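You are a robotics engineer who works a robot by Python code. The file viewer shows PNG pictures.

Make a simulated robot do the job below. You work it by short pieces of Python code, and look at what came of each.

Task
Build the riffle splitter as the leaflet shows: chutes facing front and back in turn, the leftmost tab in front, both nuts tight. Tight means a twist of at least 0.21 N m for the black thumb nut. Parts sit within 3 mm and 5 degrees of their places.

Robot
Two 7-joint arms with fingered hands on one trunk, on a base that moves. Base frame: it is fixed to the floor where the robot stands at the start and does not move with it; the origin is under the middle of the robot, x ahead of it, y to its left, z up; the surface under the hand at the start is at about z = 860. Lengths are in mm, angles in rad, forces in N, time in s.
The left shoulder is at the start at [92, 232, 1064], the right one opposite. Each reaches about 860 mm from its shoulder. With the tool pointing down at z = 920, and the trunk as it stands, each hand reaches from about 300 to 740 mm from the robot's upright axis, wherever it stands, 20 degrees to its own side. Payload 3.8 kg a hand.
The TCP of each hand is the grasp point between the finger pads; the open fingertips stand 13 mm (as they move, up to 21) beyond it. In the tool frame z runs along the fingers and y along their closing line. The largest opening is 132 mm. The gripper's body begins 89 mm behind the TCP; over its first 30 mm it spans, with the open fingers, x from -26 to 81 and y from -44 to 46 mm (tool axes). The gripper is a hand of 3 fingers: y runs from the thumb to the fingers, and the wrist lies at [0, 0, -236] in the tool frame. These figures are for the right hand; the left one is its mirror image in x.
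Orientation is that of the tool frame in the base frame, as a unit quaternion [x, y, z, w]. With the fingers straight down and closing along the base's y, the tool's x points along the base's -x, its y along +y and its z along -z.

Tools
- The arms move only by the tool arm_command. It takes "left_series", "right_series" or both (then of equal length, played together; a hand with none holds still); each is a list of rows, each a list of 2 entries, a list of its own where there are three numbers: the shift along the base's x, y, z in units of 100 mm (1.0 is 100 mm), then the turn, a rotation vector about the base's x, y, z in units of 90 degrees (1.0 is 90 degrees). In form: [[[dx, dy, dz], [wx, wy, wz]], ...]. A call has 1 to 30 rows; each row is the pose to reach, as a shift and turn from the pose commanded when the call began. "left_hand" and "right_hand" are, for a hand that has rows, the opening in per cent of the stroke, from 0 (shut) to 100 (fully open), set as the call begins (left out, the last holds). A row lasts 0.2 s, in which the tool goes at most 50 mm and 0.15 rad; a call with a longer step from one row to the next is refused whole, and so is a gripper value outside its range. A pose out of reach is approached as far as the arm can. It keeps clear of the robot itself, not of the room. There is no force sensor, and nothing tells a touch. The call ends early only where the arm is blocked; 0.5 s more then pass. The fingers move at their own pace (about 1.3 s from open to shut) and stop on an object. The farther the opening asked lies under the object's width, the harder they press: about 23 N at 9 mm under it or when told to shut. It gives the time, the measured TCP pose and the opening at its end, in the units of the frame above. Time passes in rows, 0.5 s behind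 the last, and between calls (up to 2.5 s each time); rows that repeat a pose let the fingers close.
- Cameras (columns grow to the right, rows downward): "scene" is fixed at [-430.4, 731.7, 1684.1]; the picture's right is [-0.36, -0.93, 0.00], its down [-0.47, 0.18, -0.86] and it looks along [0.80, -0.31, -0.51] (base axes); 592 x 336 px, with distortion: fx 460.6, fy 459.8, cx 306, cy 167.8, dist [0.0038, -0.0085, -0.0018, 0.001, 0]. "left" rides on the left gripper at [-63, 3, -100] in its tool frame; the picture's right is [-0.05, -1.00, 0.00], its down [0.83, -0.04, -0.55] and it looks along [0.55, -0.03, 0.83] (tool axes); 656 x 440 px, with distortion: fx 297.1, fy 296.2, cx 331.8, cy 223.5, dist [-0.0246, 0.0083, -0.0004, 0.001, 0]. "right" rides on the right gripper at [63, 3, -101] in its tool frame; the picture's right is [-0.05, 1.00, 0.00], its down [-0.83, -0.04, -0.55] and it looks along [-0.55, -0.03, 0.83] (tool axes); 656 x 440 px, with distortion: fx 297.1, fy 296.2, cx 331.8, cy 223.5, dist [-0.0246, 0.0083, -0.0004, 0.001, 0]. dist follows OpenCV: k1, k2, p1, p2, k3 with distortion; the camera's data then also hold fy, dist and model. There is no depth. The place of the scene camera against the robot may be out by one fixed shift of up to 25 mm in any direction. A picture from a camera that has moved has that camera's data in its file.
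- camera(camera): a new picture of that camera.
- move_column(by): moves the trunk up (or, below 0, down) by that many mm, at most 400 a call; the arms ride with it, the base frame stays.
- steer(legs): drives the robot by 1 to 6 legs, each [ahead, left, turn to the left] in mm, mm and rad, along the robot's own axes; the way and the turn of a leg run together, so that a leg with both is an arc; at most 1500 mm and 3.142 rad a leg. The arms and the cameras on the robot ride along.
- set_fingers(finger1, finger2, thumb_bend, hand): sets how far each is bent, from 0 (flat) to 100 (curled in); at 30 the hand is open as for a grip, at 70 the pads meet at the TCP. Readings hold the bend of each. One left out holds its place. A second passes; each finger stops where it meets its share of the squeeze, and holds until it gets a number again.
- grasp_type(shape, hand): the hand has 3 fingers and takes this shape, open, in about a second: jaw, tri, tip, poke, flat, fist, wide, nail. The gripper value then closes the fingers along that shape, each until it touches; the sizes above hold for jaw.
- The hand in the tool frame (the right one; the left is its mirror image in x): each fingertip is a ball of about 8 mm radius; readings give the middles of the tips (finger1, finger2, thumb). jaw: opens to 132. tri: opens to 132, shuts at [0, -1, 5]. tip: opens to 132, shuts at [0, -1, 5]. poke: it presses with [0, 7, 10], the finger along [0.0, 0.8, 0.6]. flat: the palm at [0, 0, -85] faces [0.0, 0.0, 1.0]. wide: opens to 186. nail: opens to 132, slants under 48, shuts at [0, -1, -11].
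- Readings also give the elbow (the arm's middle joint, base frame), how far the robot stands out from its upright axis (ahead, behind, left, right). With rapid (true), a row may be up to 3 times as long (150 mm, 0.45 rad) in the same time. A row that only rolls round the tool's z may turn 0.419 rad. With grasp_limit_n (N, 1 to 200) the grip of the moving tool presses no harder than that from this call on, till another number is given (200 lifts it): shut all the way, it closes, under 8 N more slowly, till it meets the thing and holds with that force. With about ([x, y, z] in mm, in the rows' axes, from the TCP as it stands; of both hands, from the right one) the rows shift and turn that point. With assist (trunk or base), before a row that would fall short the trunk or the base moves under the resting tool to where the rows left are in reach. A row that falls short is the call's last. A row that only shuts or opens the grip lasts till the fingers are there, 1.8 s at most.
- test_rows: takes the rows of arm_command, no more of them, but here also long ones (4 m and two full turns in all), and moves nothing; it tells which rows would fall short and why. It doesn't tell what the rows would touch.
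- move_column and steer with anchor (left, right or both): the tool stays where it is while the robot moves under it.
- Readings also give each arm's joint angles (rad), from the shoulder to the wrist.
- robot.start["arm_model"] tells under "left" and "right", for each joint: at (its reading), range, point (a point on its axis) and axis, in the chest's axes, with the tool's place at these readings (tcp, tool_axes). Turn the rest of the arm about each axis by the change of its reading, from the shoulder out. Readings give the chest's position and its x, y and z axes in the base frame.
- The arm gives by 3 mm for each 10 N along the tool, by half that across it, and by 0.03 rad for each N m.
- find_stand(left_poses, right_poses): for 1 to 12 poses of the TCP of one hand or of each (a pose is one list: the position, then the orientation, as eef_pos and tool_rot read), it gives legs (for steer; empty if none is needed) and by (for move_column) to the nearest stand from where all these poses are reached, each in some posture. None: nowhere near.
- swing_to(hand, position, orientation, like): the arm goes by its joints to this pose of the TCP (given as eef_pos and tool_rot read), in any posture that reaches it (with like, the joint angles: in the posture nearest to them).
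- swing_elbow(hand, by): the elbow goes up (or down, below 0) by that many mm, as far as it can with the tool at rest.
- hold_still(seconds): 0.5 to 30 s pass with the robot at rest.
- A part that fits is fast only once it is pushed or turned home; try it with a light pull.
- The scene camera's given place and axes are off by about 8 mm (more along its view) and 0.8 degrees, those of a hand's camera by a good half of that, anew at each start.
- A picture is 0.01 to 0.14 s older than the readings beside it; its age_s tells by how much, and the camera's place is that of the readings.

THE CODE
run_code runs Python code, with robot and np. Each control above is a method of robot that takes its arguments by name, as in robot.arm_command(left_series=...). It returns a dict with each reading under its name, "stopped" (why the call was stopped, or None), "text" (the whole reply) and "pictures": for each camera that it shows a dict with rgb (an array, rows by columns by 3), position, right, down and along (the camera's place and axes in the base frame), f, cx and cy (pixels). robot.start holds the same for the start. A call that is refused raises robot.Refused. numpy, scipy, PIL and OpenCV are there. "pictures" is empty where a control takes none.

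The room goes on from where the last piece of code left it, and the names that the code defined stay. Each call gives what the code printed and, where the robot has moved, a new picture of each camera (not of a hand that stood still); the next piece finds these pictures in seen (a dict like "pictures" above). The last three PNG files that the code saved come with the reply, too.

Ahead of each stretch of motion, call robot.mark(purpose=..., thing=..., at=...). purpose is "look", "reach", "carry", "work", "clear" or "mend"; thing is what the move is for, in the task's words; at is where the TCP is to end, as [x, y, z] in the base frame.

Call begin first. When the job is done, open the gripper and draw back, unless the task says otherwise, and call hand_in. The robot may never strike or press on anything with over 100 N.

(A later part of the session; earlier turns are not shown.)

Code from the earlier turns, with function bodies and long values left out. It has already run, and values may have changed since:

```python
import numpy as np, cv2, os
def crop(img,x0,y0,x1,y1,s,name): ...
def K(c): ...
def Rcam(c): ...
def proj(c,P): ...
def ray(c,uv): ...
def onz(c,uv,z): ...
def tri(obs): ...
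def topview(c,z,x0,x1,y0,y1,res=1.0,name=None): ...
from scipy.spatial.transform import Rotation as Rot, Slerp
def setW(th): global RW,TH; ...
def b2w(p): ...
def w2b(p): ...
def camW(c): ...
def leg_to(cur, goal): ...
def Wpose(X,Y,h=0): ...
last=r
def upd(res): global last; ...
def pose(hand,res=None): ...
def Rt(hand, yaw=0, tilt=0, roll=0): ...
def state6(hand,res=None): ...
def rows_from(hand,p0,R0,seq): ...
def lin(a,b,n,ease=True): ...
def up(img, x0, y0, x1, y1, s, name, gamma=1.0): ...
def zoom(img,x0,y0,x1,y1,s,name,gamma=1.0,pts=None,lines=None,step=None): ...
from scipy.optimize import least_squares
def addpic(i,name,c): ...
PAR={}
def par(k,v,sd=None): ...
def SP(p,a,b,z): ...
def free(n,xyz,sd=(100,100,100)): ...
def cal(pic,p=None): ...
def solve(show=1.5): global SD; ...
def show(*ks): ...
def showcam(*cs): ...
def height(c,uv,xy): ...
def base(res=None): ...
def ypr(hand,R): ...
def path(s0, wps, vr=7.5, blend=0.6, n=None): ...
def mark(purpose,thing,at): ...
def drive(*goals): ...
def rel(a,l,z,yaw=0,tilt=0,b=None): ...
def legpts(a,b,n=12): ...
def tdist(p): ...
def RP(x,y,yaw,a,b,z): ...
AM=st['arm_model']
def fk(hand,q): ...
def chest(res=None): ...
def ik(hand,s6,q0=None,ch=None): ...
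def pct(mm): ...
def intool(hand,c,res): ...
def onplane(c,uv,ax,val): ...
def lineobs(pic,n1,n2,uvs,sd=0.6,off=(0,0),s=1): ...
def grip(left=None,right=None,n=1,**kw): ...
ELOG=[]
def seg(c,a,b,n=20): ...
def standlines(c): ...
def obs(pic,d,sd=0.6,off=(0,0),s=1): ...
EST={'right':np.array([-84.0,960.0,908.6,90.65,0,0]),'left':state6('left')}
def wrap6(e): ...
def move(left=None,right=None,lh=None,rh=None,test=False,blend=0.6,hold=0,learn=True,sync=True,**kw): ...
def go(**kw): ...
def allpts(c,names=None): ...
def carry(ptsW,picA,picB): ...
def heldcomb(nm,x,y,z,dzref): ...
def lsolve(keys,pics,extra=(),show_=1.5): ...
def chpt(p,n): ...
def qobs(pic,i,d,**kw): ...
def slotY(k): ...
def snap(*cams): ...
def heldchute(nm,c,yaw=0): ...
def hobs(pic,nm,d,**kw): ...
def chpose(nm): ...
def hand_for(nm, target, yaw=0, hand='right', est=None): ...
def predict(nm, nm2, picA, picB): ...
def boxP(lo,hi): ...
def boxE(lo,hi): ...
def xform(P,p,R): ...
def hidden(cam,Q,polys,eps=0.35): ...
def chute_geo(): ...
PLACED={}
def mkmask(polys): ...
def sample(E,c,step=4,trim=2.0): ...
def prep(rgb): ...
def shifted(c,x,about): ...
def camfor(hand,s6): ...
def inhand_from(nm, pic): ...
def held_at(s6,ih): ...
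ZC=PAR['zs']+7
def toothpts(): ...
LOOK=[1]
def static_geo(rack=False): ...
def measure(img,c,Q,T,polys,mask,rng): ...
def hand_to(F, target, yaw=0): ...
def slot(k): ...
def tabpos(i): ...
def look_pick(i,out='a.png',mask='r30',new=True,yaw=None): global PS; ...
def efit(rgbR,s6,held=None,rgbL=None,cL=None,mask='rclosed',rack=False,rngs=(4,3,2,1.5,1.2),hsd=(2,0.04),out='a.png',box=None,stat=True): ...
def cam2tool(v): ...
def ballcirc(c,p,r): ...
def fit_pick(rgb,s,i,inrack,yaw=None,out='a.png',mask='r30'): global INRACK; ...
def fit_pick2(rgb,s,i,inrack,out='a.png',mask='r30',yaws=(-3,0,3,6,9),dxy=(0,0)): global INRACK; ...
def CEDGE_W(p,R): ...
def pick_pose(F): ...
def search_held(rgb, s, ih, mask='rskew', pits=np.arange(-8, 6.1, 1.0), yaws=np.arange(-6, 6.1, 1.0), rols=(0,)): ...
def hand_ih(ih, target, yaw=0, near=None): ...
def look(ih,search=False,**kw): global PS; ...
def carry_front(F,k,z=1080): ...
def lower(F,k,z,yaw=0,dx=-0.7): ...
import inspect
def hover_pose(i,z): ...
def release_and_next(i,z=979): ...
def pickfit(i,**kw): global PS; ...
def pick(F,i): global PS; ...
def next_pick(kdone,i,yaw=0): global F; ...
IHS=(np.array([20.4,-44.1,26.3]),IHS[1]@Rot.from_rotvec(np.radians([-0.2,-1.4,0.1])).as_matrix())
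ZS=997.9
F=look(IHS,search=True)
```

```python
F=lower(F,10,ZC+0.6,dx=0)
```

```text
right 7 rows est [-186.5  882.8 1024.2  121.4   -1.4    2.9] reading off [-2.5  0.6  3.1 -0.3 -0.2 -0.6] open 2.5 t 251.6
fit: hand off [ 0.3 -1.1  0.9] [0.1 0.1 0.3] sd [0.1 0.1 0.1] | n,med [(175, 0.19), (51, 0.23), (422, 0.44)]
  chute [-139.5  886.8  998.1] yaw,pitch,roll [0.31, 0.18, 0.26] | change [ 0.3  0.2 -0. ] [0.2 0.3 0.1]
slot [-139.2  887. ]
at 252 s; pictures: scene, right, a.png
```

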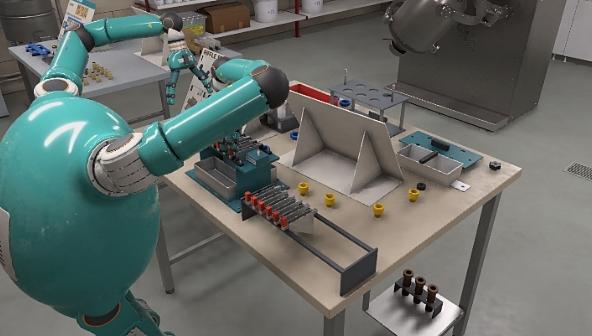

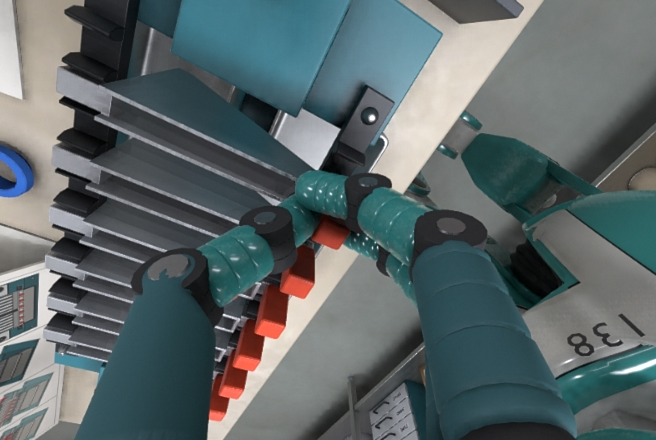

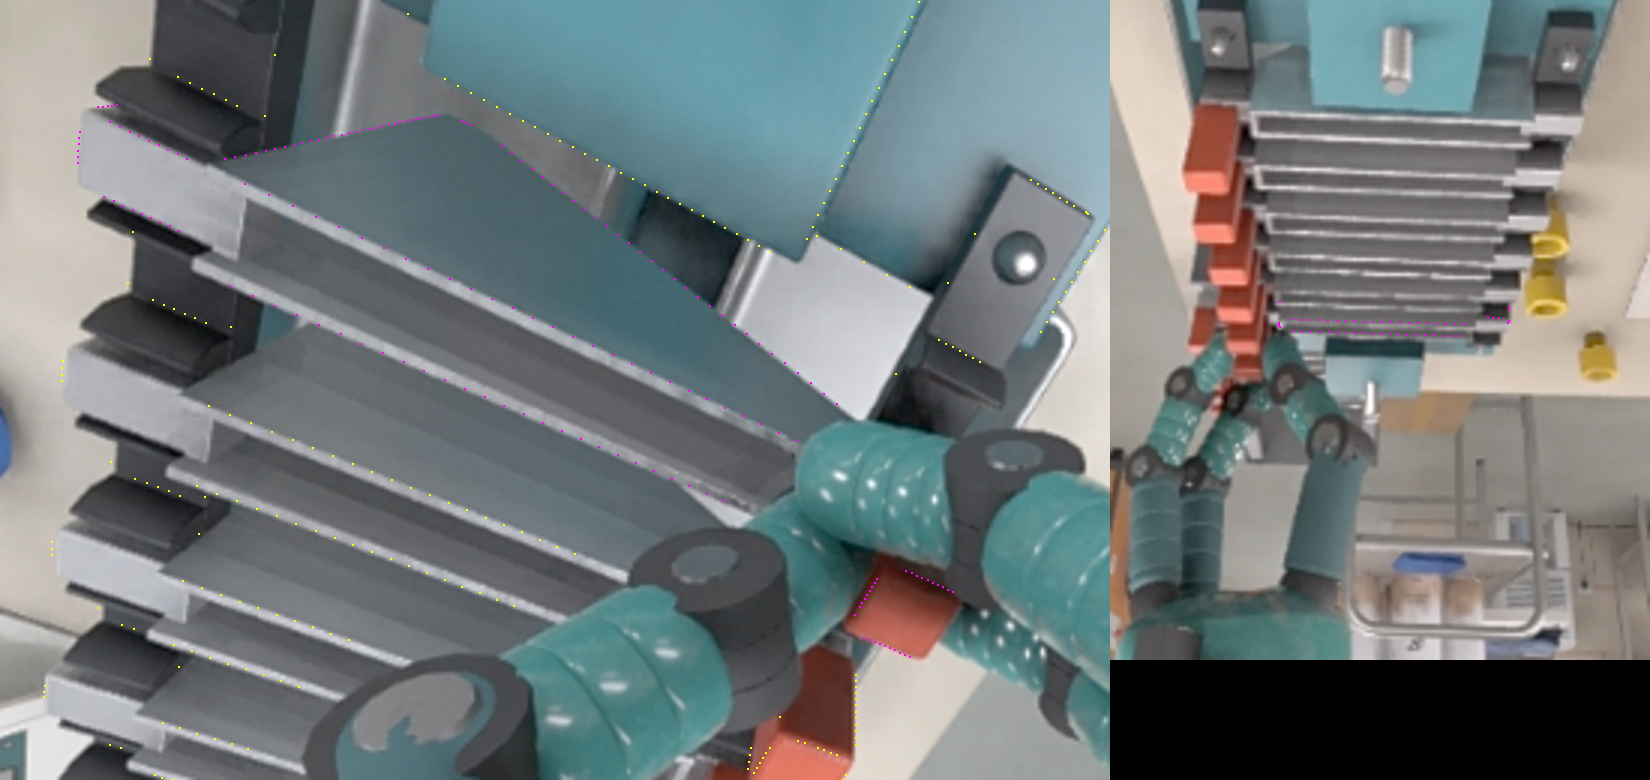

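```python
def back_path(ih,y0,k,z=1092):
    sx,sy=slot(k)
    a=hand_ih(ih,[-195,y0,1030]); g=hand_ih(ih,[sx+4,sy,1104],180)
    m=a.copy(); m[2]=1128; m[1]+=12; m[3]+=22; m[0]+=6
    return [(hand_ih(ih,[-191,y0,955]),12),(a,30),(m,40,20),(g,40,8.2),(hand_ih(ih,[sx+4,sy,z],180),15)]
for i,k in ((6,11),(11,1)):
    y0=tabpos(i)[1]
    e=EST['right']
    w=[([e[0],e[1],1070,118,0,0],40),(hover_pose(i,1050),40),(hover_pose(i,962),40)]+back_path(IHS,y0,k)+[(hand_ih(IHS,np.r_[slot(k),ZC],180),20)]
    print(k,w[-1][0],move(right=w,test=True))
print(last['right_joints'] if 'right_joints' in last else [k for k in last])
print(robot.start['arm_model']['right'])
```

```text
11 [ -91.7  875.2 1024.5  301.4   -1.5    3. ] True
1 [ -91.7 1035.3 1024.5  301.4   -1.5    3. ] True
['stopped', 'text', 'time_s', 'left_eef_pos', 'left_tool_rot', 'left_opening', 'left_shape', 'left_bend', 'left_fingertips', 'left_joint angles', 'left_elbow', 'right_eef_pos', 'right_tool_rot', 'right_opening', 'right_shape', 'right_bend', 'right_fingertips', 'right_joint angles', 'right_elbow', "right joints allow a turn about the tool's z of", 'trunk travel left (down, up)', 'robot x, y, heading', 'stands out', 'chest position', 'chest axes', 'pictures']
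{'at': [2.59827, 1.32575, -1.3919, 1.53397, -1.05645, 2.00992, 2.45725], 'range': [[-1.15192, 2.96706], [-0.40143, 2.56563], [-2.56563, 2.56563], [0.03491, 2.51327], [-2.86234, 2.86234], [-2.00713, 2.00713], [-3.00197, 3.00197]], 'point': [[20.0, -173.9, 0.0], [30.5, -231.7, 36.2], [56.5, -298.1, 101.6], [125.3, -431.3, 272.8], [160.8, -385.5, 354.0], [219.9, -243.5, 485.5], [246.7, -243.5, 437.5]], 'axis': [[0.0, -0.9553, 0.2955], [0.856, -0.1528, -0.4939], [0.2681, -0.6857, 0.6767], [-0.921, 0.0237, 0.3888], [0.2923, 0.7018, 0.6497], [-0.6773, 0.6315, -0.3774], [0.4868, 0.0001, -0.8735]], 'slides': [False, False, False, False, False, False, False], 'tcp': [335.0, -243.5, 279.1], 'tool_axes': [[-0.8735, -0.0008, -0.4868], [-0.0008, 1.0, -0.0004], [0.4868, 0.0001, -0.8735]]}
at 252 s; pictures: scene
```

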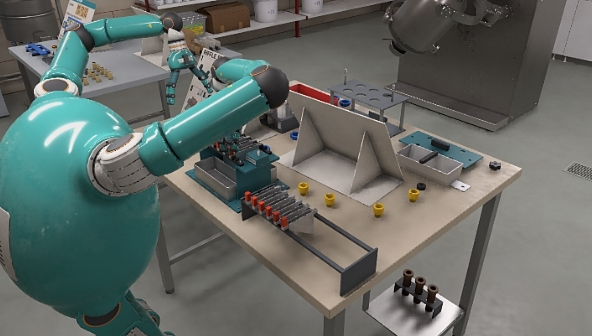

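```python
next_pick(10,6)
```

```text
right [-189.   883.3 1026.8  121.1   -1.7    2.3] open 30.6 [[11.6, 21.1, 5.9], [-11.8, 22.5, 5.1], [0.0, -24.2, 4.3]] None t 253.0
right 12 rows est [-238.9  578.6  979.   118.     0.     0. ] reading off [-1.6  1.5  4.1 -0.4 -0.3 -0.4] open 30.5 t 255.9
fit: hand off [ 0.  -0.2  0.4] [-0.1 -0.  -0. ] sd [0.1 0.2 0.3] | n,med [(236, 0.25), (356, 0.33)]
  chute [-189.5  584.5  932.8] yaw,pitch,roll [-0.16, 0.04, -0.01] | change [-0.3  0.1 -0. ] [-0.   0.   0.1]
  tab top in tool frame [-7.3  2.  12.9] hand [-239.   579.2  980.7  117.6   -0.4   -0.2]
right 4 rows est [-239.2  578.7  961.8  117.8   -0.    -0. ] reading off [-1.2  0.5 -0.2  0.1  0.2 -0.1] open 30.5 t 257.0
right [-240.5  579.2  961.6  118.     0.2   -0.1] open 2.8 [[12.1, -2.0, 0.4], [-11.8, 12.0, 6.1], [0.4, -8.2, 2.9]] None t 259.0
fit: hand off [ 0.8  0.1 -0.3] [-0.   0.1  0.1] sd [0.1 0.2 0.3] | n,med [(177, 0.23), (293, 0.33)]
  chute [-188.4  581.3  936.4] yaw,pitch,roll [-3.79, -3.35, 1.56] | change [-0.2 -0.4  0.4] [ 1.5 -0.5 -0.6]
[-238.8  579.   960.9  117.9    0.1    0. ] [ 21.6 -45.6  24.4] [ 20.4 -44.1  26.3] [-1.3 -1.6 -0.3]
at 259 s; pictures: scene, right, b.png, a.png
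```

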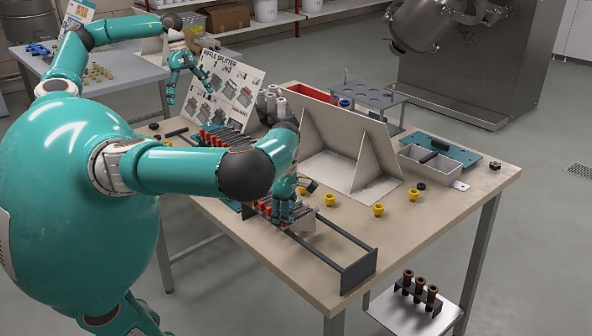

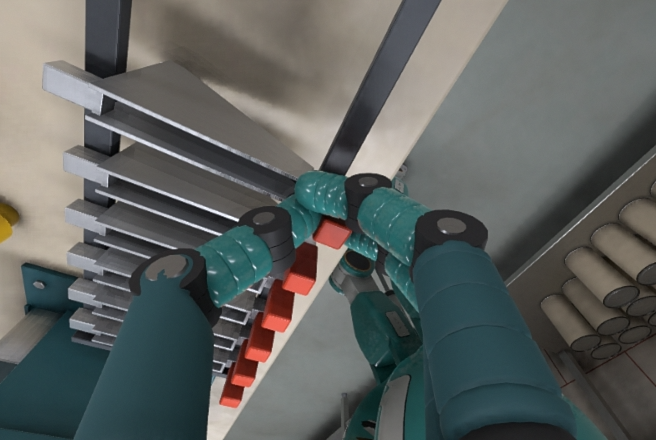

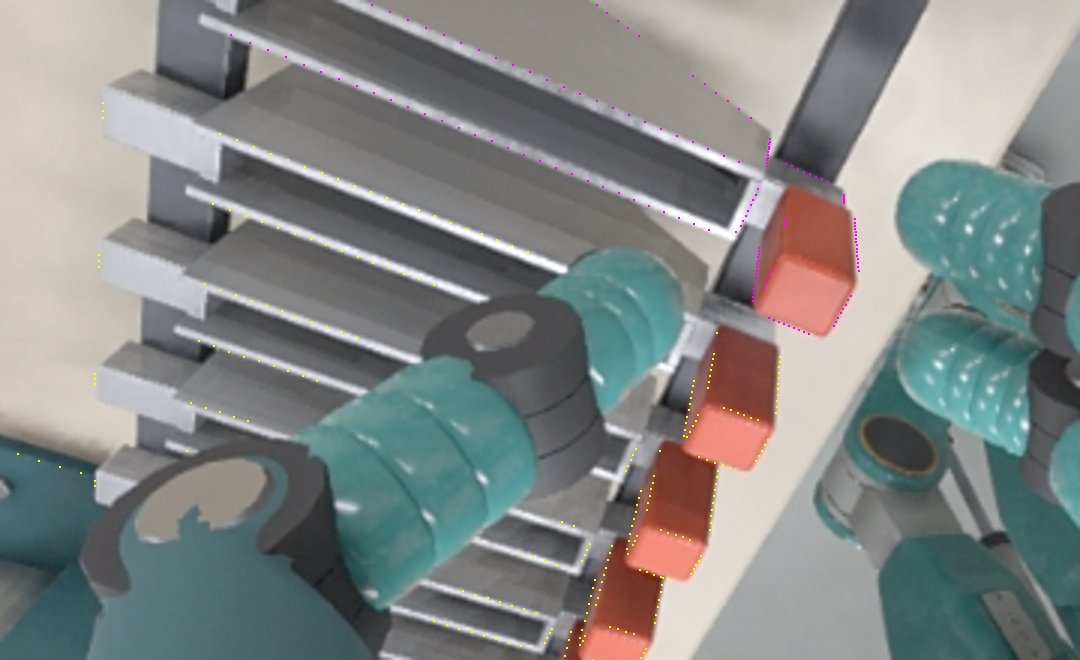

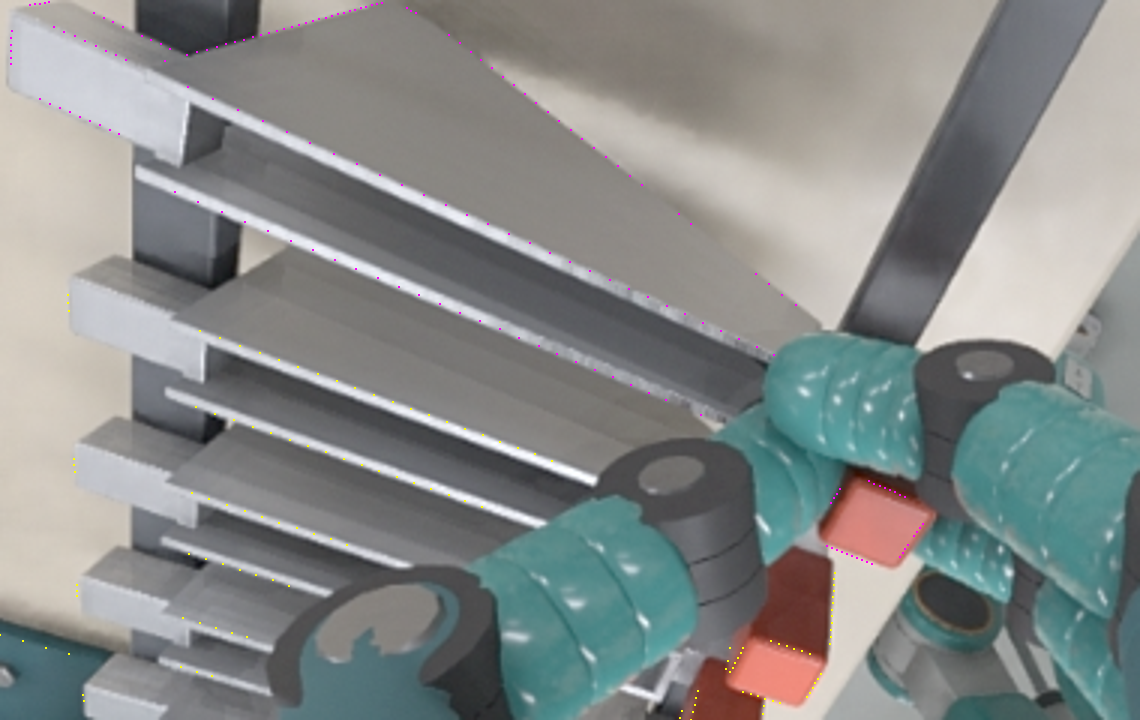

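```python
def back_path(ih,y0,k,z=1082):
    sx,sy=slot(k)
    a=hand_ih(ih,[-195,y0,1030]); g=hand_ih(ih,[sx+4,sy,1104],180)
    m=a.copy(); m[2]=1128; m[1]+=12; m[3]+=22; m[0]+=6
    return [(hand_ih(ih,[-191,y0,955]),12),(a,30),(m,40,8.2),(g,40,8.2),(hand_ih(ih,[sx+4,sy,z],180),15)]
def carry_back(F,k,z=1082):
    EST['right']=F['hand'].copy()
    mark('carry',f'chute, tab at the back, to slot {k+1} from the left',hand_ih(IHS,np.r_[slot(k),ZC],180))
    go(right=back_path(IHS,F['p'][1],k,z),learn=False)
    LOOK[0]=-1
    G=look(IHS,search=True); print(slot(k),G['inhand'][0],IHS[0],np.degrees(Rot.from_matrix(IHS[1].T@G['inhand'][1]).as_rotvec()))
    return G
F=carry_back(F,11)
print(last['right_joint angles'],last["right joints allow a turn about the tool's z of"])
```

```text
test 29 rows: right hand would fall short: row 27, 28, 29 (row 27: joint 3, 7 at its end (1 is at the shoulder); short by 1.0 mm and 0.105 rad; another posture of the arm reaches the last pose; with assist the robot looks for a place from which the rows are in reach)
Traceback (most recent call last):
  File "code117", line 13, in <module>
    F=carry_back(F,11)
  File "code117", line 9, in carry_back
    go(right=back_path(IHS,F['p'][1],k,z),learn=False)
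    ~~^^^^^^^^^^^^^^^^^^^^^^^^^^^^^^^^^^^^^^^^^^^^^^^^
  File "code32", line 46, in go
    raise RuntimeError('not in reach')
RuntimeError: not in reach
at 259 s; pictures: scene
```

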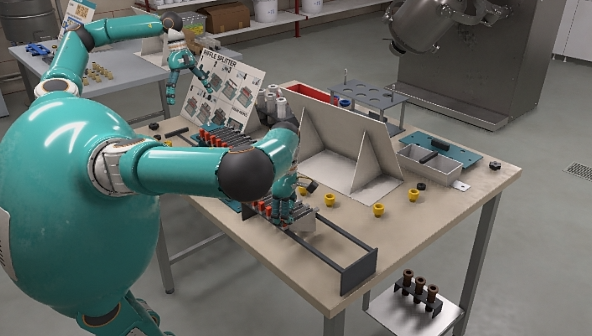

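```python
print(last['right_joint angles'],last["right joints allow a turn about the tool's z of"],b2w(last['right_elbow']),base())
```

```text
[1.714, 1.81, -1.609, 2.236, -1.407, 1.299, 0.269] [2.618, -3.142] [-470.1  402.6 1277.7] [-582.7  937.6    0.5]
at 259 s; pictures: none, as the robot has not moved
```

```python
q0=np.array(last['right_joint angles'])
def manifold(hand,s6,q0,j=2,vals=None,ch=None):
    cp,cR=ch or chest(); rg=np.array(AM[hand]['range']); Rg=Rt(hand,*s6[3:6]); q=q0.copy()
    for v in vals:
        def f(q):
            p,R,_=fk(hand,q); return np.r_[(cp+cR@p-s6[:3]),300*Rot.from_matrix(cR@R@Rg.T).as_rotvec(),300*(q[j]-v)]
        s=least_squares(f,q); q=s.x
        print(np.round(q,2).tolist(),'err %.1f'%np.linalg.norm(s.fun),'margin %.2f'%np.min(np.minimum(q-rg[:,0],rg[:,1]-q)),'elbow',(cp+cR@fk(hand,q)[2][3]))
for k in (11,1):
  for z in (1104,998):
    g=hand_ih(IHS,np.r_[slot(k),z],180); print(k,g)
    qq=q0.copy(); qq[6]=-2.7
    manifold('right',g,qq,vals=[-1.0,-1.3,-1.6,-1.9,-2.2,-2.5])
```

```text
11 [ -91.7  875.2 1132.1  301.4   -1.5    3. ]
[1.85, 0.77, -1.0, 1.46, -1.41, 1.87, -2.53] err 0.0 margin 0.14 elbow [-235.9  620.2 1260.6]
[2.03, 0.84, -1.3, 1.47, -1.23, 1.68, -2.58] err 0.0 margin 0.33 elbow [-253.3  614.1 1309.3]
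[2.22, 0.86, -1.6, 1.47, -1.05, 1.51, -2.65] err 0.0 margin 0.35 elbow [-273.3  620.9 1353.9]
[2.4, 0.83, -1.9, 1.47, -0.85, 1.36, -2.76] err 0.0 margin 0.24 elbow [-295.5  639.5 1394.2]
[2.57, 0.75, -2.2, 1.46, -0.61, 1.23, -2.92] err 0.0 margin 0.09 elbow [-319.9  671.1 1429. ]
[2.72, 0.6, -2.5, 1.45, -0.3, 1.13, -3.13] err 0.0 margin -0.13 elbow [-345.5  717.7 1454.5]
11 [ -91.7  875.2 1026.1  301.4   -1.5    3. ]
[1.63, 0.75, -1.0, 1.6, -1.58, 1.76, -2.49] err 0.0 margin 0.25 elbow [-231.5  605.2 1190.2]
[1.82, 0.83, -1.3, 1.61, -1.4, 1.54, -2.51] err 0.0 margin 0.46 elbow [-239.5  599.9 1247.6]
[2.02, 0.85, -1.6, 1.61, -1.22, 1.35, -2.56] err 0.0 margin 0.44 elbow [-251.4  609.  1300.2]
[2.23, 0.82, -1.9, 1.6, -1.02, 1.17, -2.65] err 0.0 margin 0.35 elbow [-266.8  631.3 1348.1]
[2.42, 0.73, -2.2, 1.6, -0.76, 1.0, -2.81] err 0.0 margin 0.19 elbow [-286.2  668.5 1390.1]
[2.58, 0.56, -2.5, 1.59, -0.38, 0.86, -3.07] err 0.0 margin -0.07 elbow [-309.8  723.2 1421.4]
1 [ -91.7 1035.3 1132.1  301.4   -1.5    3. ]
[2.0, 0.3, -1.0, 1.01, -1.54, 1.85, -2.51] err 0.0 margin 0.15 elbow [-233.2  776.1 1267.2]
[2.14, 0.37, -1.3, 1.01, -1.26, 1.69, -2.54] err 0.0 margin 0.32 elbow [-244.3  769.4 1307.2]
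[2.28, 0.39, -1.6, 1.02, -0.98, 1.54, -2.61] err 0.0 margin 0.39 elbow [-262.2  774.1 1344.4]
[2.43, 0.36, -1.9, 1.01, -0.7, 1.41, -2.73] err 0.0 margin 0.28 elbow [-285.3  789.7 1375.3]
[2.56, 0.29, -2.2, 1.01, -0.38, 1.32, -2.88] err 0.0 margin 0.13 elbow [-311.4  815.  1396.9]
[2.67, 0.17, -2.5, 1.0, -0.04, 1.29, -3.05] err 0.0 margin -0.05 elbow [-338.   847.7 1406.1]
1 [ -91.7 1035.3 1026.1  301.4   -1.5    3. ]
[1.77, 0.29, -1.0, 1.18, -1.7, 1.77, -2.45] err 0.0 margin 0.24 elbow [-220.3  759.6 1191.3]
[1.93, 0.36, -1.3, 1.18, -1.42, 1.56, -2.45] err 0.0 margin 0.44 elbow [-223.8  752.5 1242.9]
[2.11, 0.39, -1.6, 1.18, -1.15, 1.37, -2.51] err 0.0 margin 0.50 elbow [-237.   759.9 1291.6]
[2.28, 0.35, -1.9, 1.18, -0.84, 1.2, -2.62] err 0.0 margin 0.38 elbow [-258.2  780.7 1333.3]
[2.44, 0.27, -2.2, 1.18, -0.49, 1.08, -2.8] err 0.0 margin 0.21 elbow [-286.1  813.5 1363.6]
[2.57, 0.13, -2.5, 1.17, -0.07, 1.02, -3.03] err 0.0 margin -0.03 elbow [-317.9  855.5 1377.5]
at 259 s; pictures: none, as the robot has not moved
```

```python
def trial(w,extra=(0,5,10,15,20)):
    import io,contextlib
    out=[]
    for x in extra:
        ww=list(w); g=np.array(ww[-1][0]); g[3]+=x
        if x: ww.append((g,20,8.2))
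        with contextlib.redirect_stdout(io.StringIO()): ok=move(right=ww,test=True)
        out.append(ok)
    return out,len(path(EST['right'],w))
ih=IHS; y0=F['p'][1]; sx,sy=slot(11)
a=hand_ih(ih,[-195,y0,1030]); g=hand_ih(ih,[sx+4,sy,1104],180); e=hand_ih(ih,[sx+4,sy,1082],180); l=(hand_ih(ih,[-191,y0,955]),12)
def P(x,y,z,yaw): return (np.array([x,y,z,yaw,-1.5,3.0]),45,8.2)
V={'orig':back_path(ih,y0,11),
 'late':[l,(a,30),P(-200,y0+60,1125,135),P(-100,820,1132,180),(g,40,8.2),(e,15)],
 'later':[l,(a,30),P(-200,y0+60,1125,130),P(-92,870,1132,150),(g,40,8.2),(e,15)],
 'early':[l,(a,30),P(-220,y0,1080,140),P(-150,y0+30,1100,270),P(-100,750,1132,295),(g,40,8.2),(e,15)],
 'outlow':[l,(a,30),P(-150,y0+10,1060,140),P(-70,y0+40,1060,270),P(-80,730,1132,295),(g,40,8.2),(e,15)],
 'out':[l,(a,30),P(-110,y0+40,1100,150),P(-70,740,1132,250),(g,40,8.2),(e,15)],
}
for k,w in V.items(): print(k,trial(w))
```

```text
orig ([False, False, False, False, False], 29)
late ([False, False, False, False, False], 30)
later ([False, False, False, False, False], 34)
early ([False, False, False, False, False], 32)
outlow ([False, False, False, False, False], 32)
out ([False, False, False, False, False], 29)
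at 259 s; pictures: scene
```

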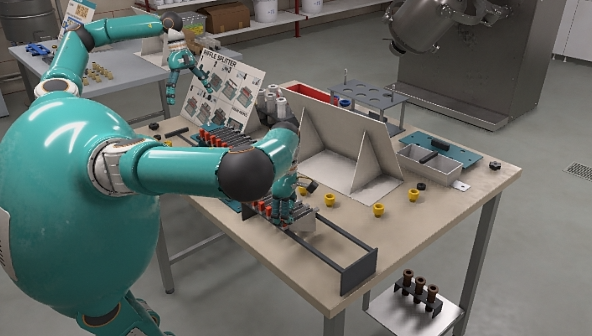

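```python
def ttext(seq,hand='right'):
    t=robot.test_rows(**{hand+'_series':rows_from(hand,EST[hand][:3],Rt(hand,*EST[hand][3:]),[np.array(s,float) for s in seq])})
    return t['text'].split('\n')[0][:330]
def L(a,b,n): return [np.array(a,float)+(np.array(b,float)-np.array(a,float))*(i+1)/n for i in range(n)]
s0=EST['right']; up_=np.array([-240,580,1132,118,0,0.])
A=np.array([-92,875,1132,118,0,0.]); B=A.copy(); B[3]=334
print('1 move, then roll 24/row',ttext(L(s0,up_,4)+L(up_,A,7)+L(A,B,9)))
print('1b move, then roll 12/row',ttext(L(s0,up_,4)+L(up_,A,7)+L(A,B,18)))
C=up_.copy(); C[3]=286; D=A.copy(); D[3]=301
print('2 roll first',ttext(L(s0,up_,4)+L(up_,C,7)+L(C,D,7)+L(D,B,4)))
for n in (1,4,8,14,22): print('3 together',n,ttext(L(s0,up_,4)+L(up_,D,n)+L(D,B,4)))
print('4 together+hold',ttext(L(s0,up_,2)+L(up_,D,8)+[D]*20))
```

```text
1 move, then roll 24/row every row is in reach
1b move, then roll 12/row right hand would fall short: row 26 (row 26: joint 3, 7 at its end (1 is at the shoulder); short by 1.0 mm and 0.157 rad; another posture of the arm reaches the last pose; with assist the robot looks for a place from which the rows are in reach)
2 roll first right hand would fall short: row 17, 18 (row 17: joint 3, 7 at its end (1 is at the shoulder); short by 1.0 mm and 0.157 rad; another posture of the arm reaches the last pose; with assist the robot looks for a place from which the rows are in reach)
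3 together 1 right hand would fall short: row 5 (row 5: joint 3, 7 at its end (1 is at the shoulder); short by 10.0 mm and 0.105 rad; another posture of the arm reaches the last pose; with assist the robot looks for a place from which the rows are in reach)
3 together 4 right hand would fall short: row 8 (row 8: joint 3, 7 at its end (1 is at the shoulder); short by 2.0 mm and 0.105 rad; another posture of the arm reaches the last pose; with assist the robot looks for a place from which the rows are in reach)
3 together 8 right hand would fall short: row 12 (row 12: joint 3, 7 at its end (1 is at the shoulder); short by 1.0 mm and 0.105 rad; another posture of the arm reaches the last pose; with assist the robot looks for a place from which the rows are in reach)
3 together 14 right hand would fall short: row 18 (row 18: joint 3, 7 at its end (1 is at the shoulder); short by 1.0 mm and 0.105 rad; another posture of the arm reaches the last pose; with assist the robot looks for a place from which the rows are in reach)
3 together 22 right hand would fall short: row 26 (row 26: joint 3, 7 at its end (1 is at the shoulder); short by 1.0 mm and 0.105 rad; another posture of the arm reaches the last pose; with assist the robot looks for a place from which the rows are in reach)
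4 together+hold right hand would fall short: row 10, 11, 12, 13, 14, 15, 16, 17, 18, 19, 20, 21, 22, 23, 24, 25, 26, 27, 28, 29, 30 (row 10: joint 3, 7 at its end (1 is at the shoulder); short by 1.0 mm and 0.105 rad; another posture of the arm reaches the last pose; with assist the robot looks for a place from which the rows are in reach)
at 259 s; pictures: scene
```

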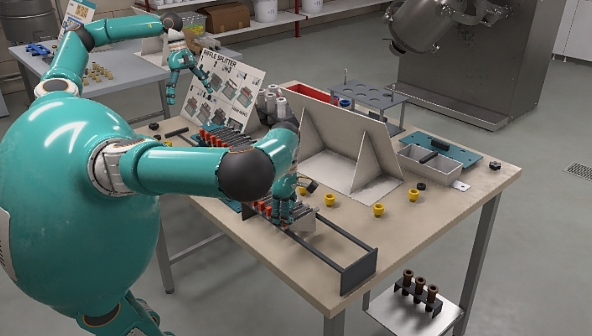

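```python
def simq(hand,q,seq,s0,sub=4):
    cp,cR=chest(); rg=np.array(AM[hand]['range']); q=np.array(q,float); out=[]
    p0,R0,_=fk(hand,q); off=(cp+cR@p0)-s0[:3]; prev=np.array(s0,float)
    for s in seq:
        for u in range(sub):
            t=prev+(np.array(s)-prev)*(u+1)/sub; Rg=Rt(hand,*t[3:])
            f=lambda q:(lambda p,R,_:np.r_[cp+cR@p-off-t[:3],300*Rot.from_matrix(cR@R@Rg.T).as_rotvec()])(*fk(hand,q))
            for it in range(2):
                e=f(q); J=np.array([(f(q+1e-5*np.eye(7)[j])-e)/1e-5 for j in range(7)]).T
                q=q-np.linalg.pinv(J)@e
        prev=np.array(s,float); out.append(q.copy())
    return np.array(out)
Q=simq('right',q0,L(s0,up_,4)+L(up_,A,7)+L(A,D,8),s0)
print(np.round(Q[[3,10,18]],2).tolist())
print([ (np.round(e[1],0).tolist()) for e in ELOG[-3:]])
for sx in ([-240,580,962,118,0,0],[-240,580,1132,118,0,0],[-187,883,1024,121,-1.5,3]):
    print(sx); manifold('right',np.array(sx,float),q0,vals=[-1.0,-1.3,-1.6,-1.9,-2.2,-2.5])
```

```text
[[2.01, 1.82, -1.38, 2.06, -1.1, 1.77, 0.24], [2.11, 0.81, -1.42, 1.41, -1.15, 1.67, 0.59], [1.94, 0.76, -1.12, 1.41, -1.34, 1.85, -2.55]]
[[-186.0, 883.0, 1024.0, 121.0, -1.0, 3.0], [-239.0, 579.0, 979.0, 118.0, 0.0, 0.0], [-239.0, 579.0, 962.0, 118.0, -0.0, -0.0]]
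[-240, 580, 962, 118, 0, 0]
[1.16, 1.79, -1.0, 2.23, -1.41, 1.38, 0.29] err 0.0 margin 0.28 elbow [-469.5  395.7 1251.6]
[1.43, 1.8, -1.3, 2.24, -1.41, 1.33, 0.28] err 0.0 margin 0.28 elbow [-468.9  398.7 1263.4]
[1.7, 1.81, -1.6, 2.24, -1.41, 1.3, 0.28] err 0.0 margin 0.28 elbow [-468.2  401.7 1273.3]
[1.97, 1.8, -1.9, 2.23, -1.41, 1.27, 0.27] err 0.0 margin 0.28 elbow [-467.2  405.  1283.4]
[2.24, 1.78, -2.2, 2.23, -1.41, 1.22, 0.26] err 0.0 margin 0.29 elbow [-465.8  409.4 1295.3]
[2.5, 1.74, -2.5, 2.21, -1.39, 1.16, 0.25] err 0.0 margin 0.07 elbow [-463.1  416.7 1312.6]
[-240, 580, 1132, 118, 0, 0]
[1.66, 1.8, -1.0, 2.05, -1.11, 1.8, 0.25] err 0.0 margin 0.20 elbow [-469.1  405.8 1286.9]
[1.93, 1.81, -1.3, 2.06, -1.1, 1.77, 0.24] err 0.0 margin 0.24 elbow [-473.9  407.9 1296.6]
[2.21, 1.82, -1.6, 2.06, -1.11, 1.74, 0.22] err 0.0 margin 0.27 elbow [-477.9  410.  1305. ]
[2.48, 1.81, -1.9, 2.06, -1.11, 1.71, 0.21] err 0.0 margin 0.30 elbow [-481.7  412.5 1313.5]
[2.75, 1.79, -2.2, 2.05, -1.1, 1.68, 0.19] err 0.0 margin 0.22 elbow [-486.1  415.9 1323.8]
[3.0, 1.75, -2.5, 2.04, -1.09, 1.62, 0.16] err 0.0 margin -0.04 elbow [-492.   421.6 1338.8]
[-187, 883, 1024, 121, -1.5, 3]
[1.63, 0.74, -1.0, 1.88, -1.47, 1.86, 0.96] err 0.0 margin 0.15 elbow [-230.4  608.5 1189.2]
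[1.86, 0.83, -1.3, 1.88, -1.32, 1.61, 0.92] err 0.0 margin 0.40 elbow [-241.1  601.9 1258.2]
[2.09, 0.86, -1.6, 1.89, -1.18, 1.39, 0.85] err 0.0 margin 0.62 elbow [-258.3  612.3 1319.5]
[2.33, 0.82, -1.9, 1.88, -1.01, 1.18, 0.74] err 0.0 margin 0.63 elbow [-281.5  637.9 1374.6]
[2.55, 0.71, -2.2, 1.88, -0.76, 0.98, 0.55] err 0.0 margin 0.37 elbow [-312.2  681.7 1422.8]
[2.75, 0.51, -2.5, 1.87, -0.35, 0.82, 0.22] err 0.0 margin 0.07 elbow [-352.1  749.7 1456.6]
at 259 s; pictures: none, as the robot has not moved
```

```python
cs=cal(('scene',camW(seen['scene']))) if 'scene' in seen else None
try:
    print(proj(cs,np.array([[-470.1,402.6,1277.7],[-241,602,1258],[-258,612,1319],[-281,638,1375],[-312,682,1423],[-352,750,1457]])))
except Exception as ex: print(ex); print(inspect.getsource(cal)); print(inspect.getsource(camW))
# how far does the turn go, by rows, at the stand?
for yw in (280,286,292,296,301,306):
    D2=A.copy(); D2[3]=yw
    print(yw,ttext(L(s0,up_,4)+L(up_,D2,22))[:150])
for z in (1104,1060,1025):
    D2=np.array([-92,875,z,301.4,-1.5,3]); D1=D2.copy(); D1[2]=1132; D1[3]=285
    print(z,ttext(L(s0,up_,4)+L(up_,D1,20)+L(D1,D2,4))[:150])
```

```text
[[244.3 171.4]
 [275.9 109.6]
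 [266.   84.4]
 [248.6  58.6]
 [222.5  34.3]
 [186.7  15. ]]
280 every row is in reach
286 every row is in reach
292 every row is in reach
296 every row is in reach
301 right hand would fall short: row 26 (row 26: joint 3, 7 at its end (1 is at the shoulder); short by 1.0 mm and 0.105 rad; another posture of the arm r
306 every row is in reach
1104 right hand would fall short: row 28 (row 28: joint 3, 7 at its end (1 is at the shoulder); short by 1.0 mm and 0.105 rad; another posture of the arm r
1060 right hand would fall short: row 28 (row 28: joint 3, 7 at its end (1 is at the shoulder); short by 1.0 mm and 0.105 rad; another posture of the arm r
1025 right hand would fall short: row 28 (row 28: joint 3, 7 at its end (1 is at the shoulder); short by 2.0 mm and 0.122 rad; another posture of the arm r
at 259 s; pictures: scene
```

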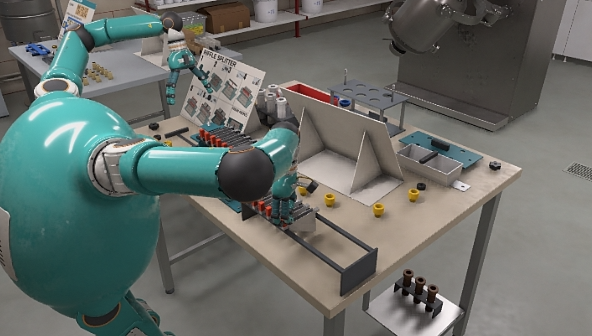

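```python
EST['right']=F['hand'].copy()
w=back_path(IHS,F['p'][1],11)[:4]
g=w[3][0].copy(); m=w[2][0]; u=(275-m[3])/(g[3]-m[3]); w[3]=(m+(g-m)*u,40,8.2)
mark('carry','chute, tab at the back, to slot 12 from the left',hand_ih(IHS,np.r_[slot(11),ZC],180))
go(right=w,learn=False)
print(last['right_joint angles'],last["right joints allow a turn about the tool's z of"],b2w(last['right_elbow']))
w2=back_path(IHS,F['p'][1],11)[3:]
print(move(right=w2,test=True), move(right=w2+[(hand_ih(IHS,np.r_[slot(11),ZC],180),8)],test=True))
```

```text
right 25 rows est [-112.5  827.5 1131.4  275.    -1.5    3. ] reading off [-1.8 -0.  -0.1 -0.1  0.   0. ] open 2.2 t 264.4
[2.035, 1.007, -1.283, 1.653, -1.215, 1.689, -2.089] [5.585, -0.873] [-273.2  567.9 1307.9]
True True
at 264 s; pictures: scene, right
```

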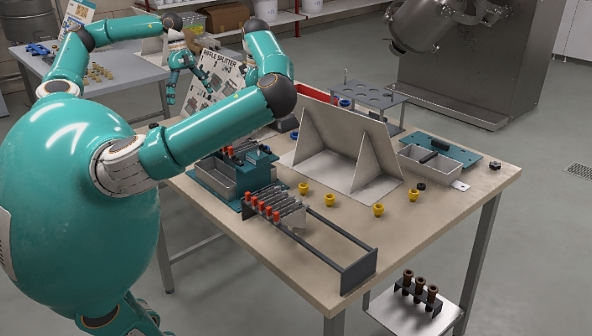

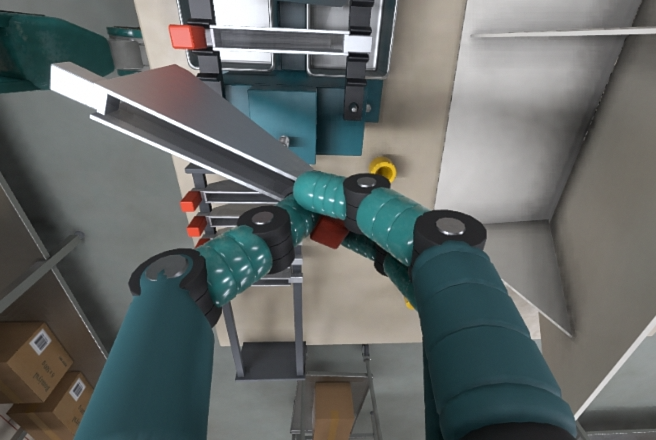

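```python
go(right=w2,learn=False); LOOK[0]=-1
print(last['right_joint angles'])
F=look(IHS,search=True); print(slot(11),F['inhand'][0],IHS[0],np.degrees(Rot.from_matrix(IHS[1].T@F['inhand'][1]).as_rotvec()))
```

```text
right 6 rows est [ -87.7  875.2 1110.1  301.4   -1.5    3. ] reading off [-2.5  0.3  0.8 -0.1  0.1 -0. ] open 2.6 t 266.1
[1.969, 0.834, -1.262, 1.494, -1.279, 1.672, -2.557]
fit: hand off [-2.3  2.1 -0.4] [ 0.2 -0.   0. ] sd [0.3 0.2 0.2] | n,med [(174, 0.23), (93, 0.56), (249, 0.34)]
  chute [-139.6  873.2 1081.6] yaw,pitch,roll [-179.97, 0.94, -0.92] | change [-1.7 -0.4  1.1] [ 0.7 -0.9  0. ]
[-139.2  871. ] [ 21.  -45.2  26. ] [ 20.4 -44.1  26.3] [-0.7  0.9  0. ]
at 266 s; pictures: scene, right, a.png
```

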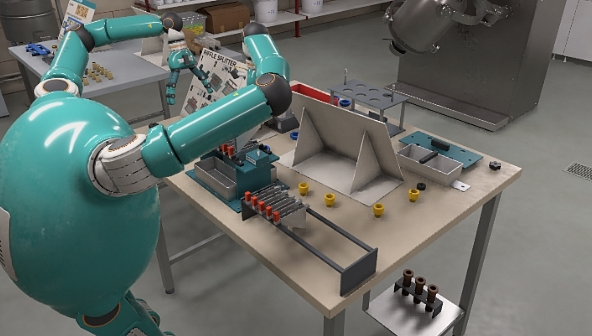

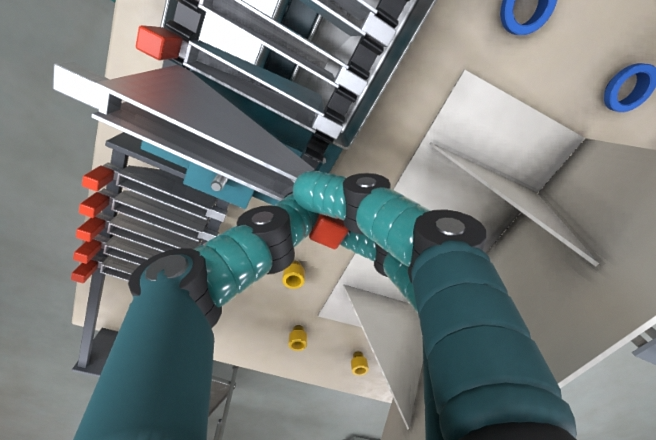

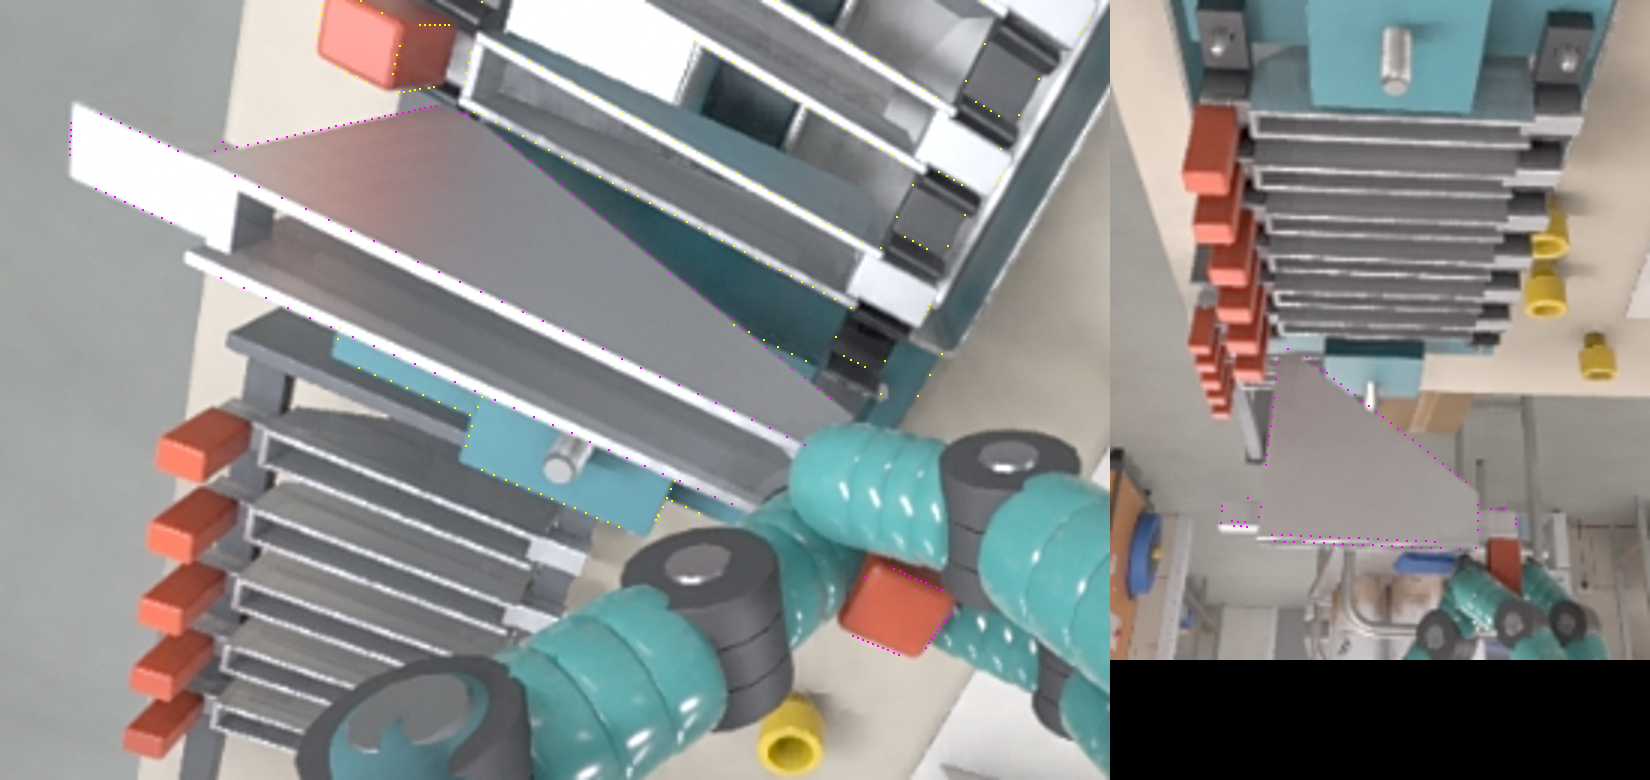

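```python
F=lower(F,11,1019,yaw=180)
```

```text
right 7 rows est [ -89.3  875.6 1045.9  301.3   -1.3    1.8] reading off [-0.  -3.2  2.7 -0.1  0.3  0.1] open 2.6 t 267.7
fit: hand off [ 0.2  1.2 -0.8] [ 0.1 -0.   0.2] sd [0.1 0.1 0.2] | n,med [(132, 0.23), (53, 0.28), (247, 0.35)]
  chute [-137.4  870.8 1016.8] yaw,pitch,roll [-179.54, 3.62, 0.62] | change [-0.9  0.4  1.6] [-0.6 -1.5  0.3]
slot [-139.2  871. ]
at 268 s; pictures: scene, right, a.png
```

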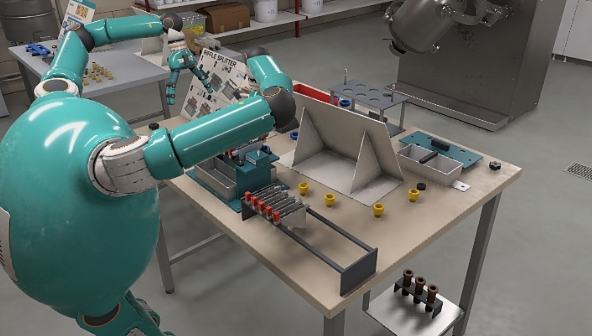

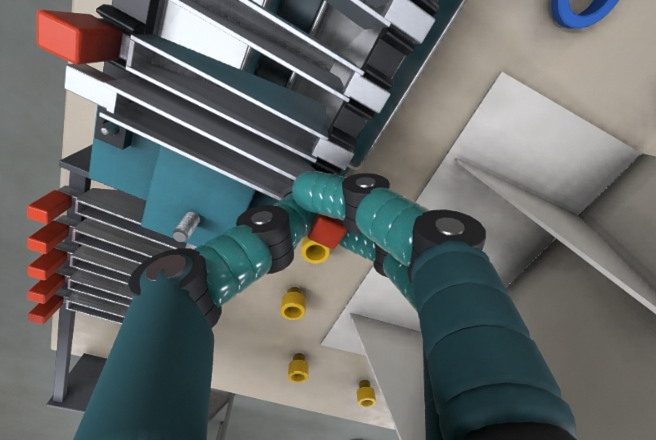

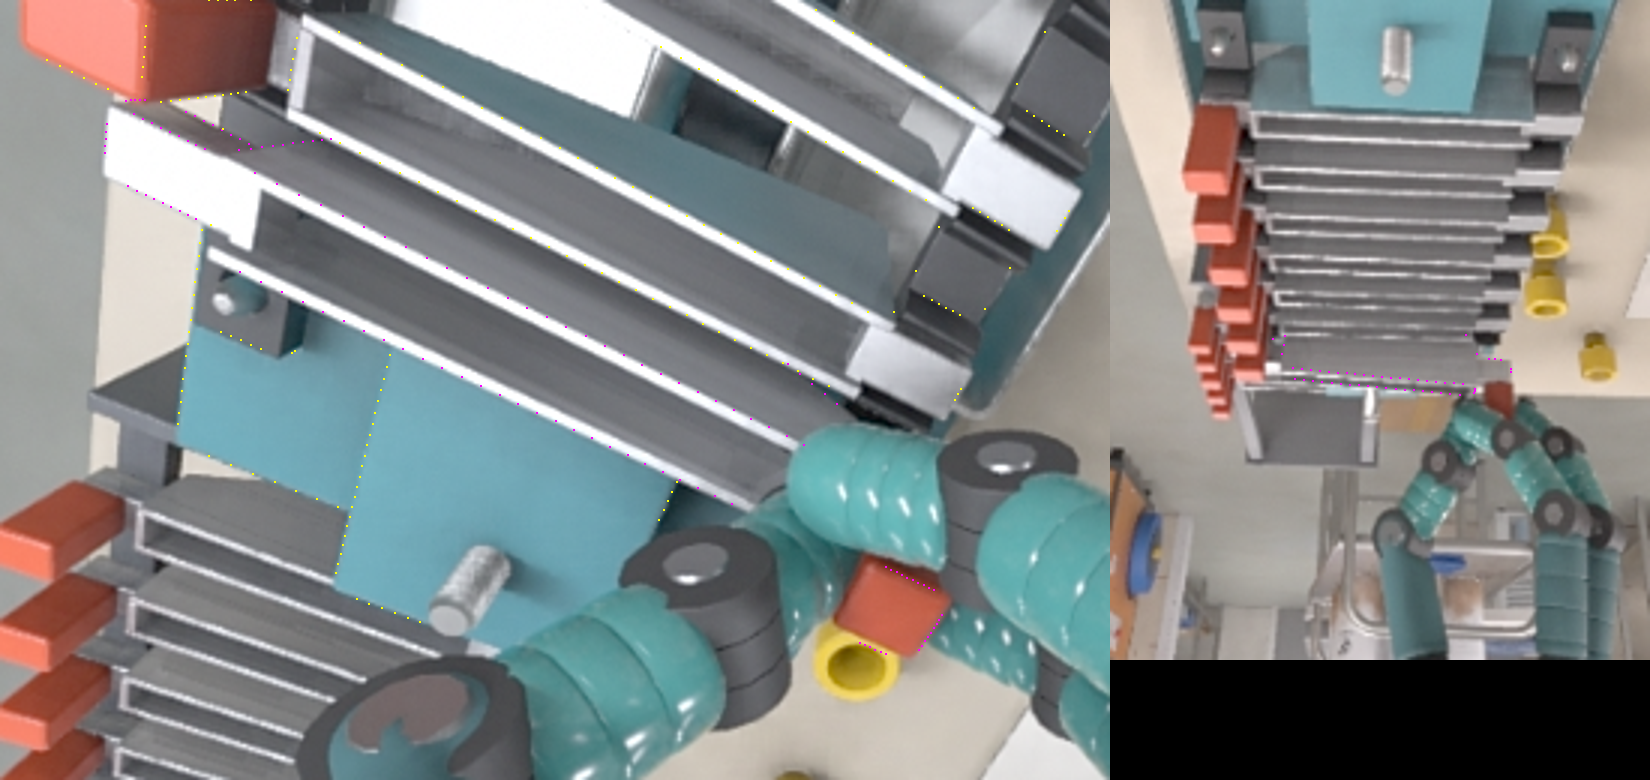

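```python
print(PAR['th'],F['inhand'][0],hand_ih(F['inhand'],np.r_[slot(11),ZC+0.6],180))
F=lower(F,11,ZC+0.8,yaw=180,dx=0)
```

```text
9.388381122043441 [ 20.4 -44.7  27.7] [ -89.1  875.3 1022.7  300.9   -3.7   -0.9]
right 7 rows est [ -89.1  875.3 1022.9  300.9   -3.7   -0.9] reading off [ 1.7 -1.6  5.3 -0.4  0.  -0. ] open 2.5 t 269.4
fit: hand off [-0.5  1.1  1.3] [-0.  -0.1  0.2] sd [0.1 0.1 0.2] | n,med [(107, 0.17), (46, 0.27), (303, 0.42)]
  chute [-138.2  870.1  998.3] yaw,pitch,roll [-179.49, 1.44, 3.01] | change [ 0.2  0.4 -0.1] [-3.   0.6 -0.7]
slot [-139.2  871. ]
at 269 s; pictures: scene, right, a.png
```

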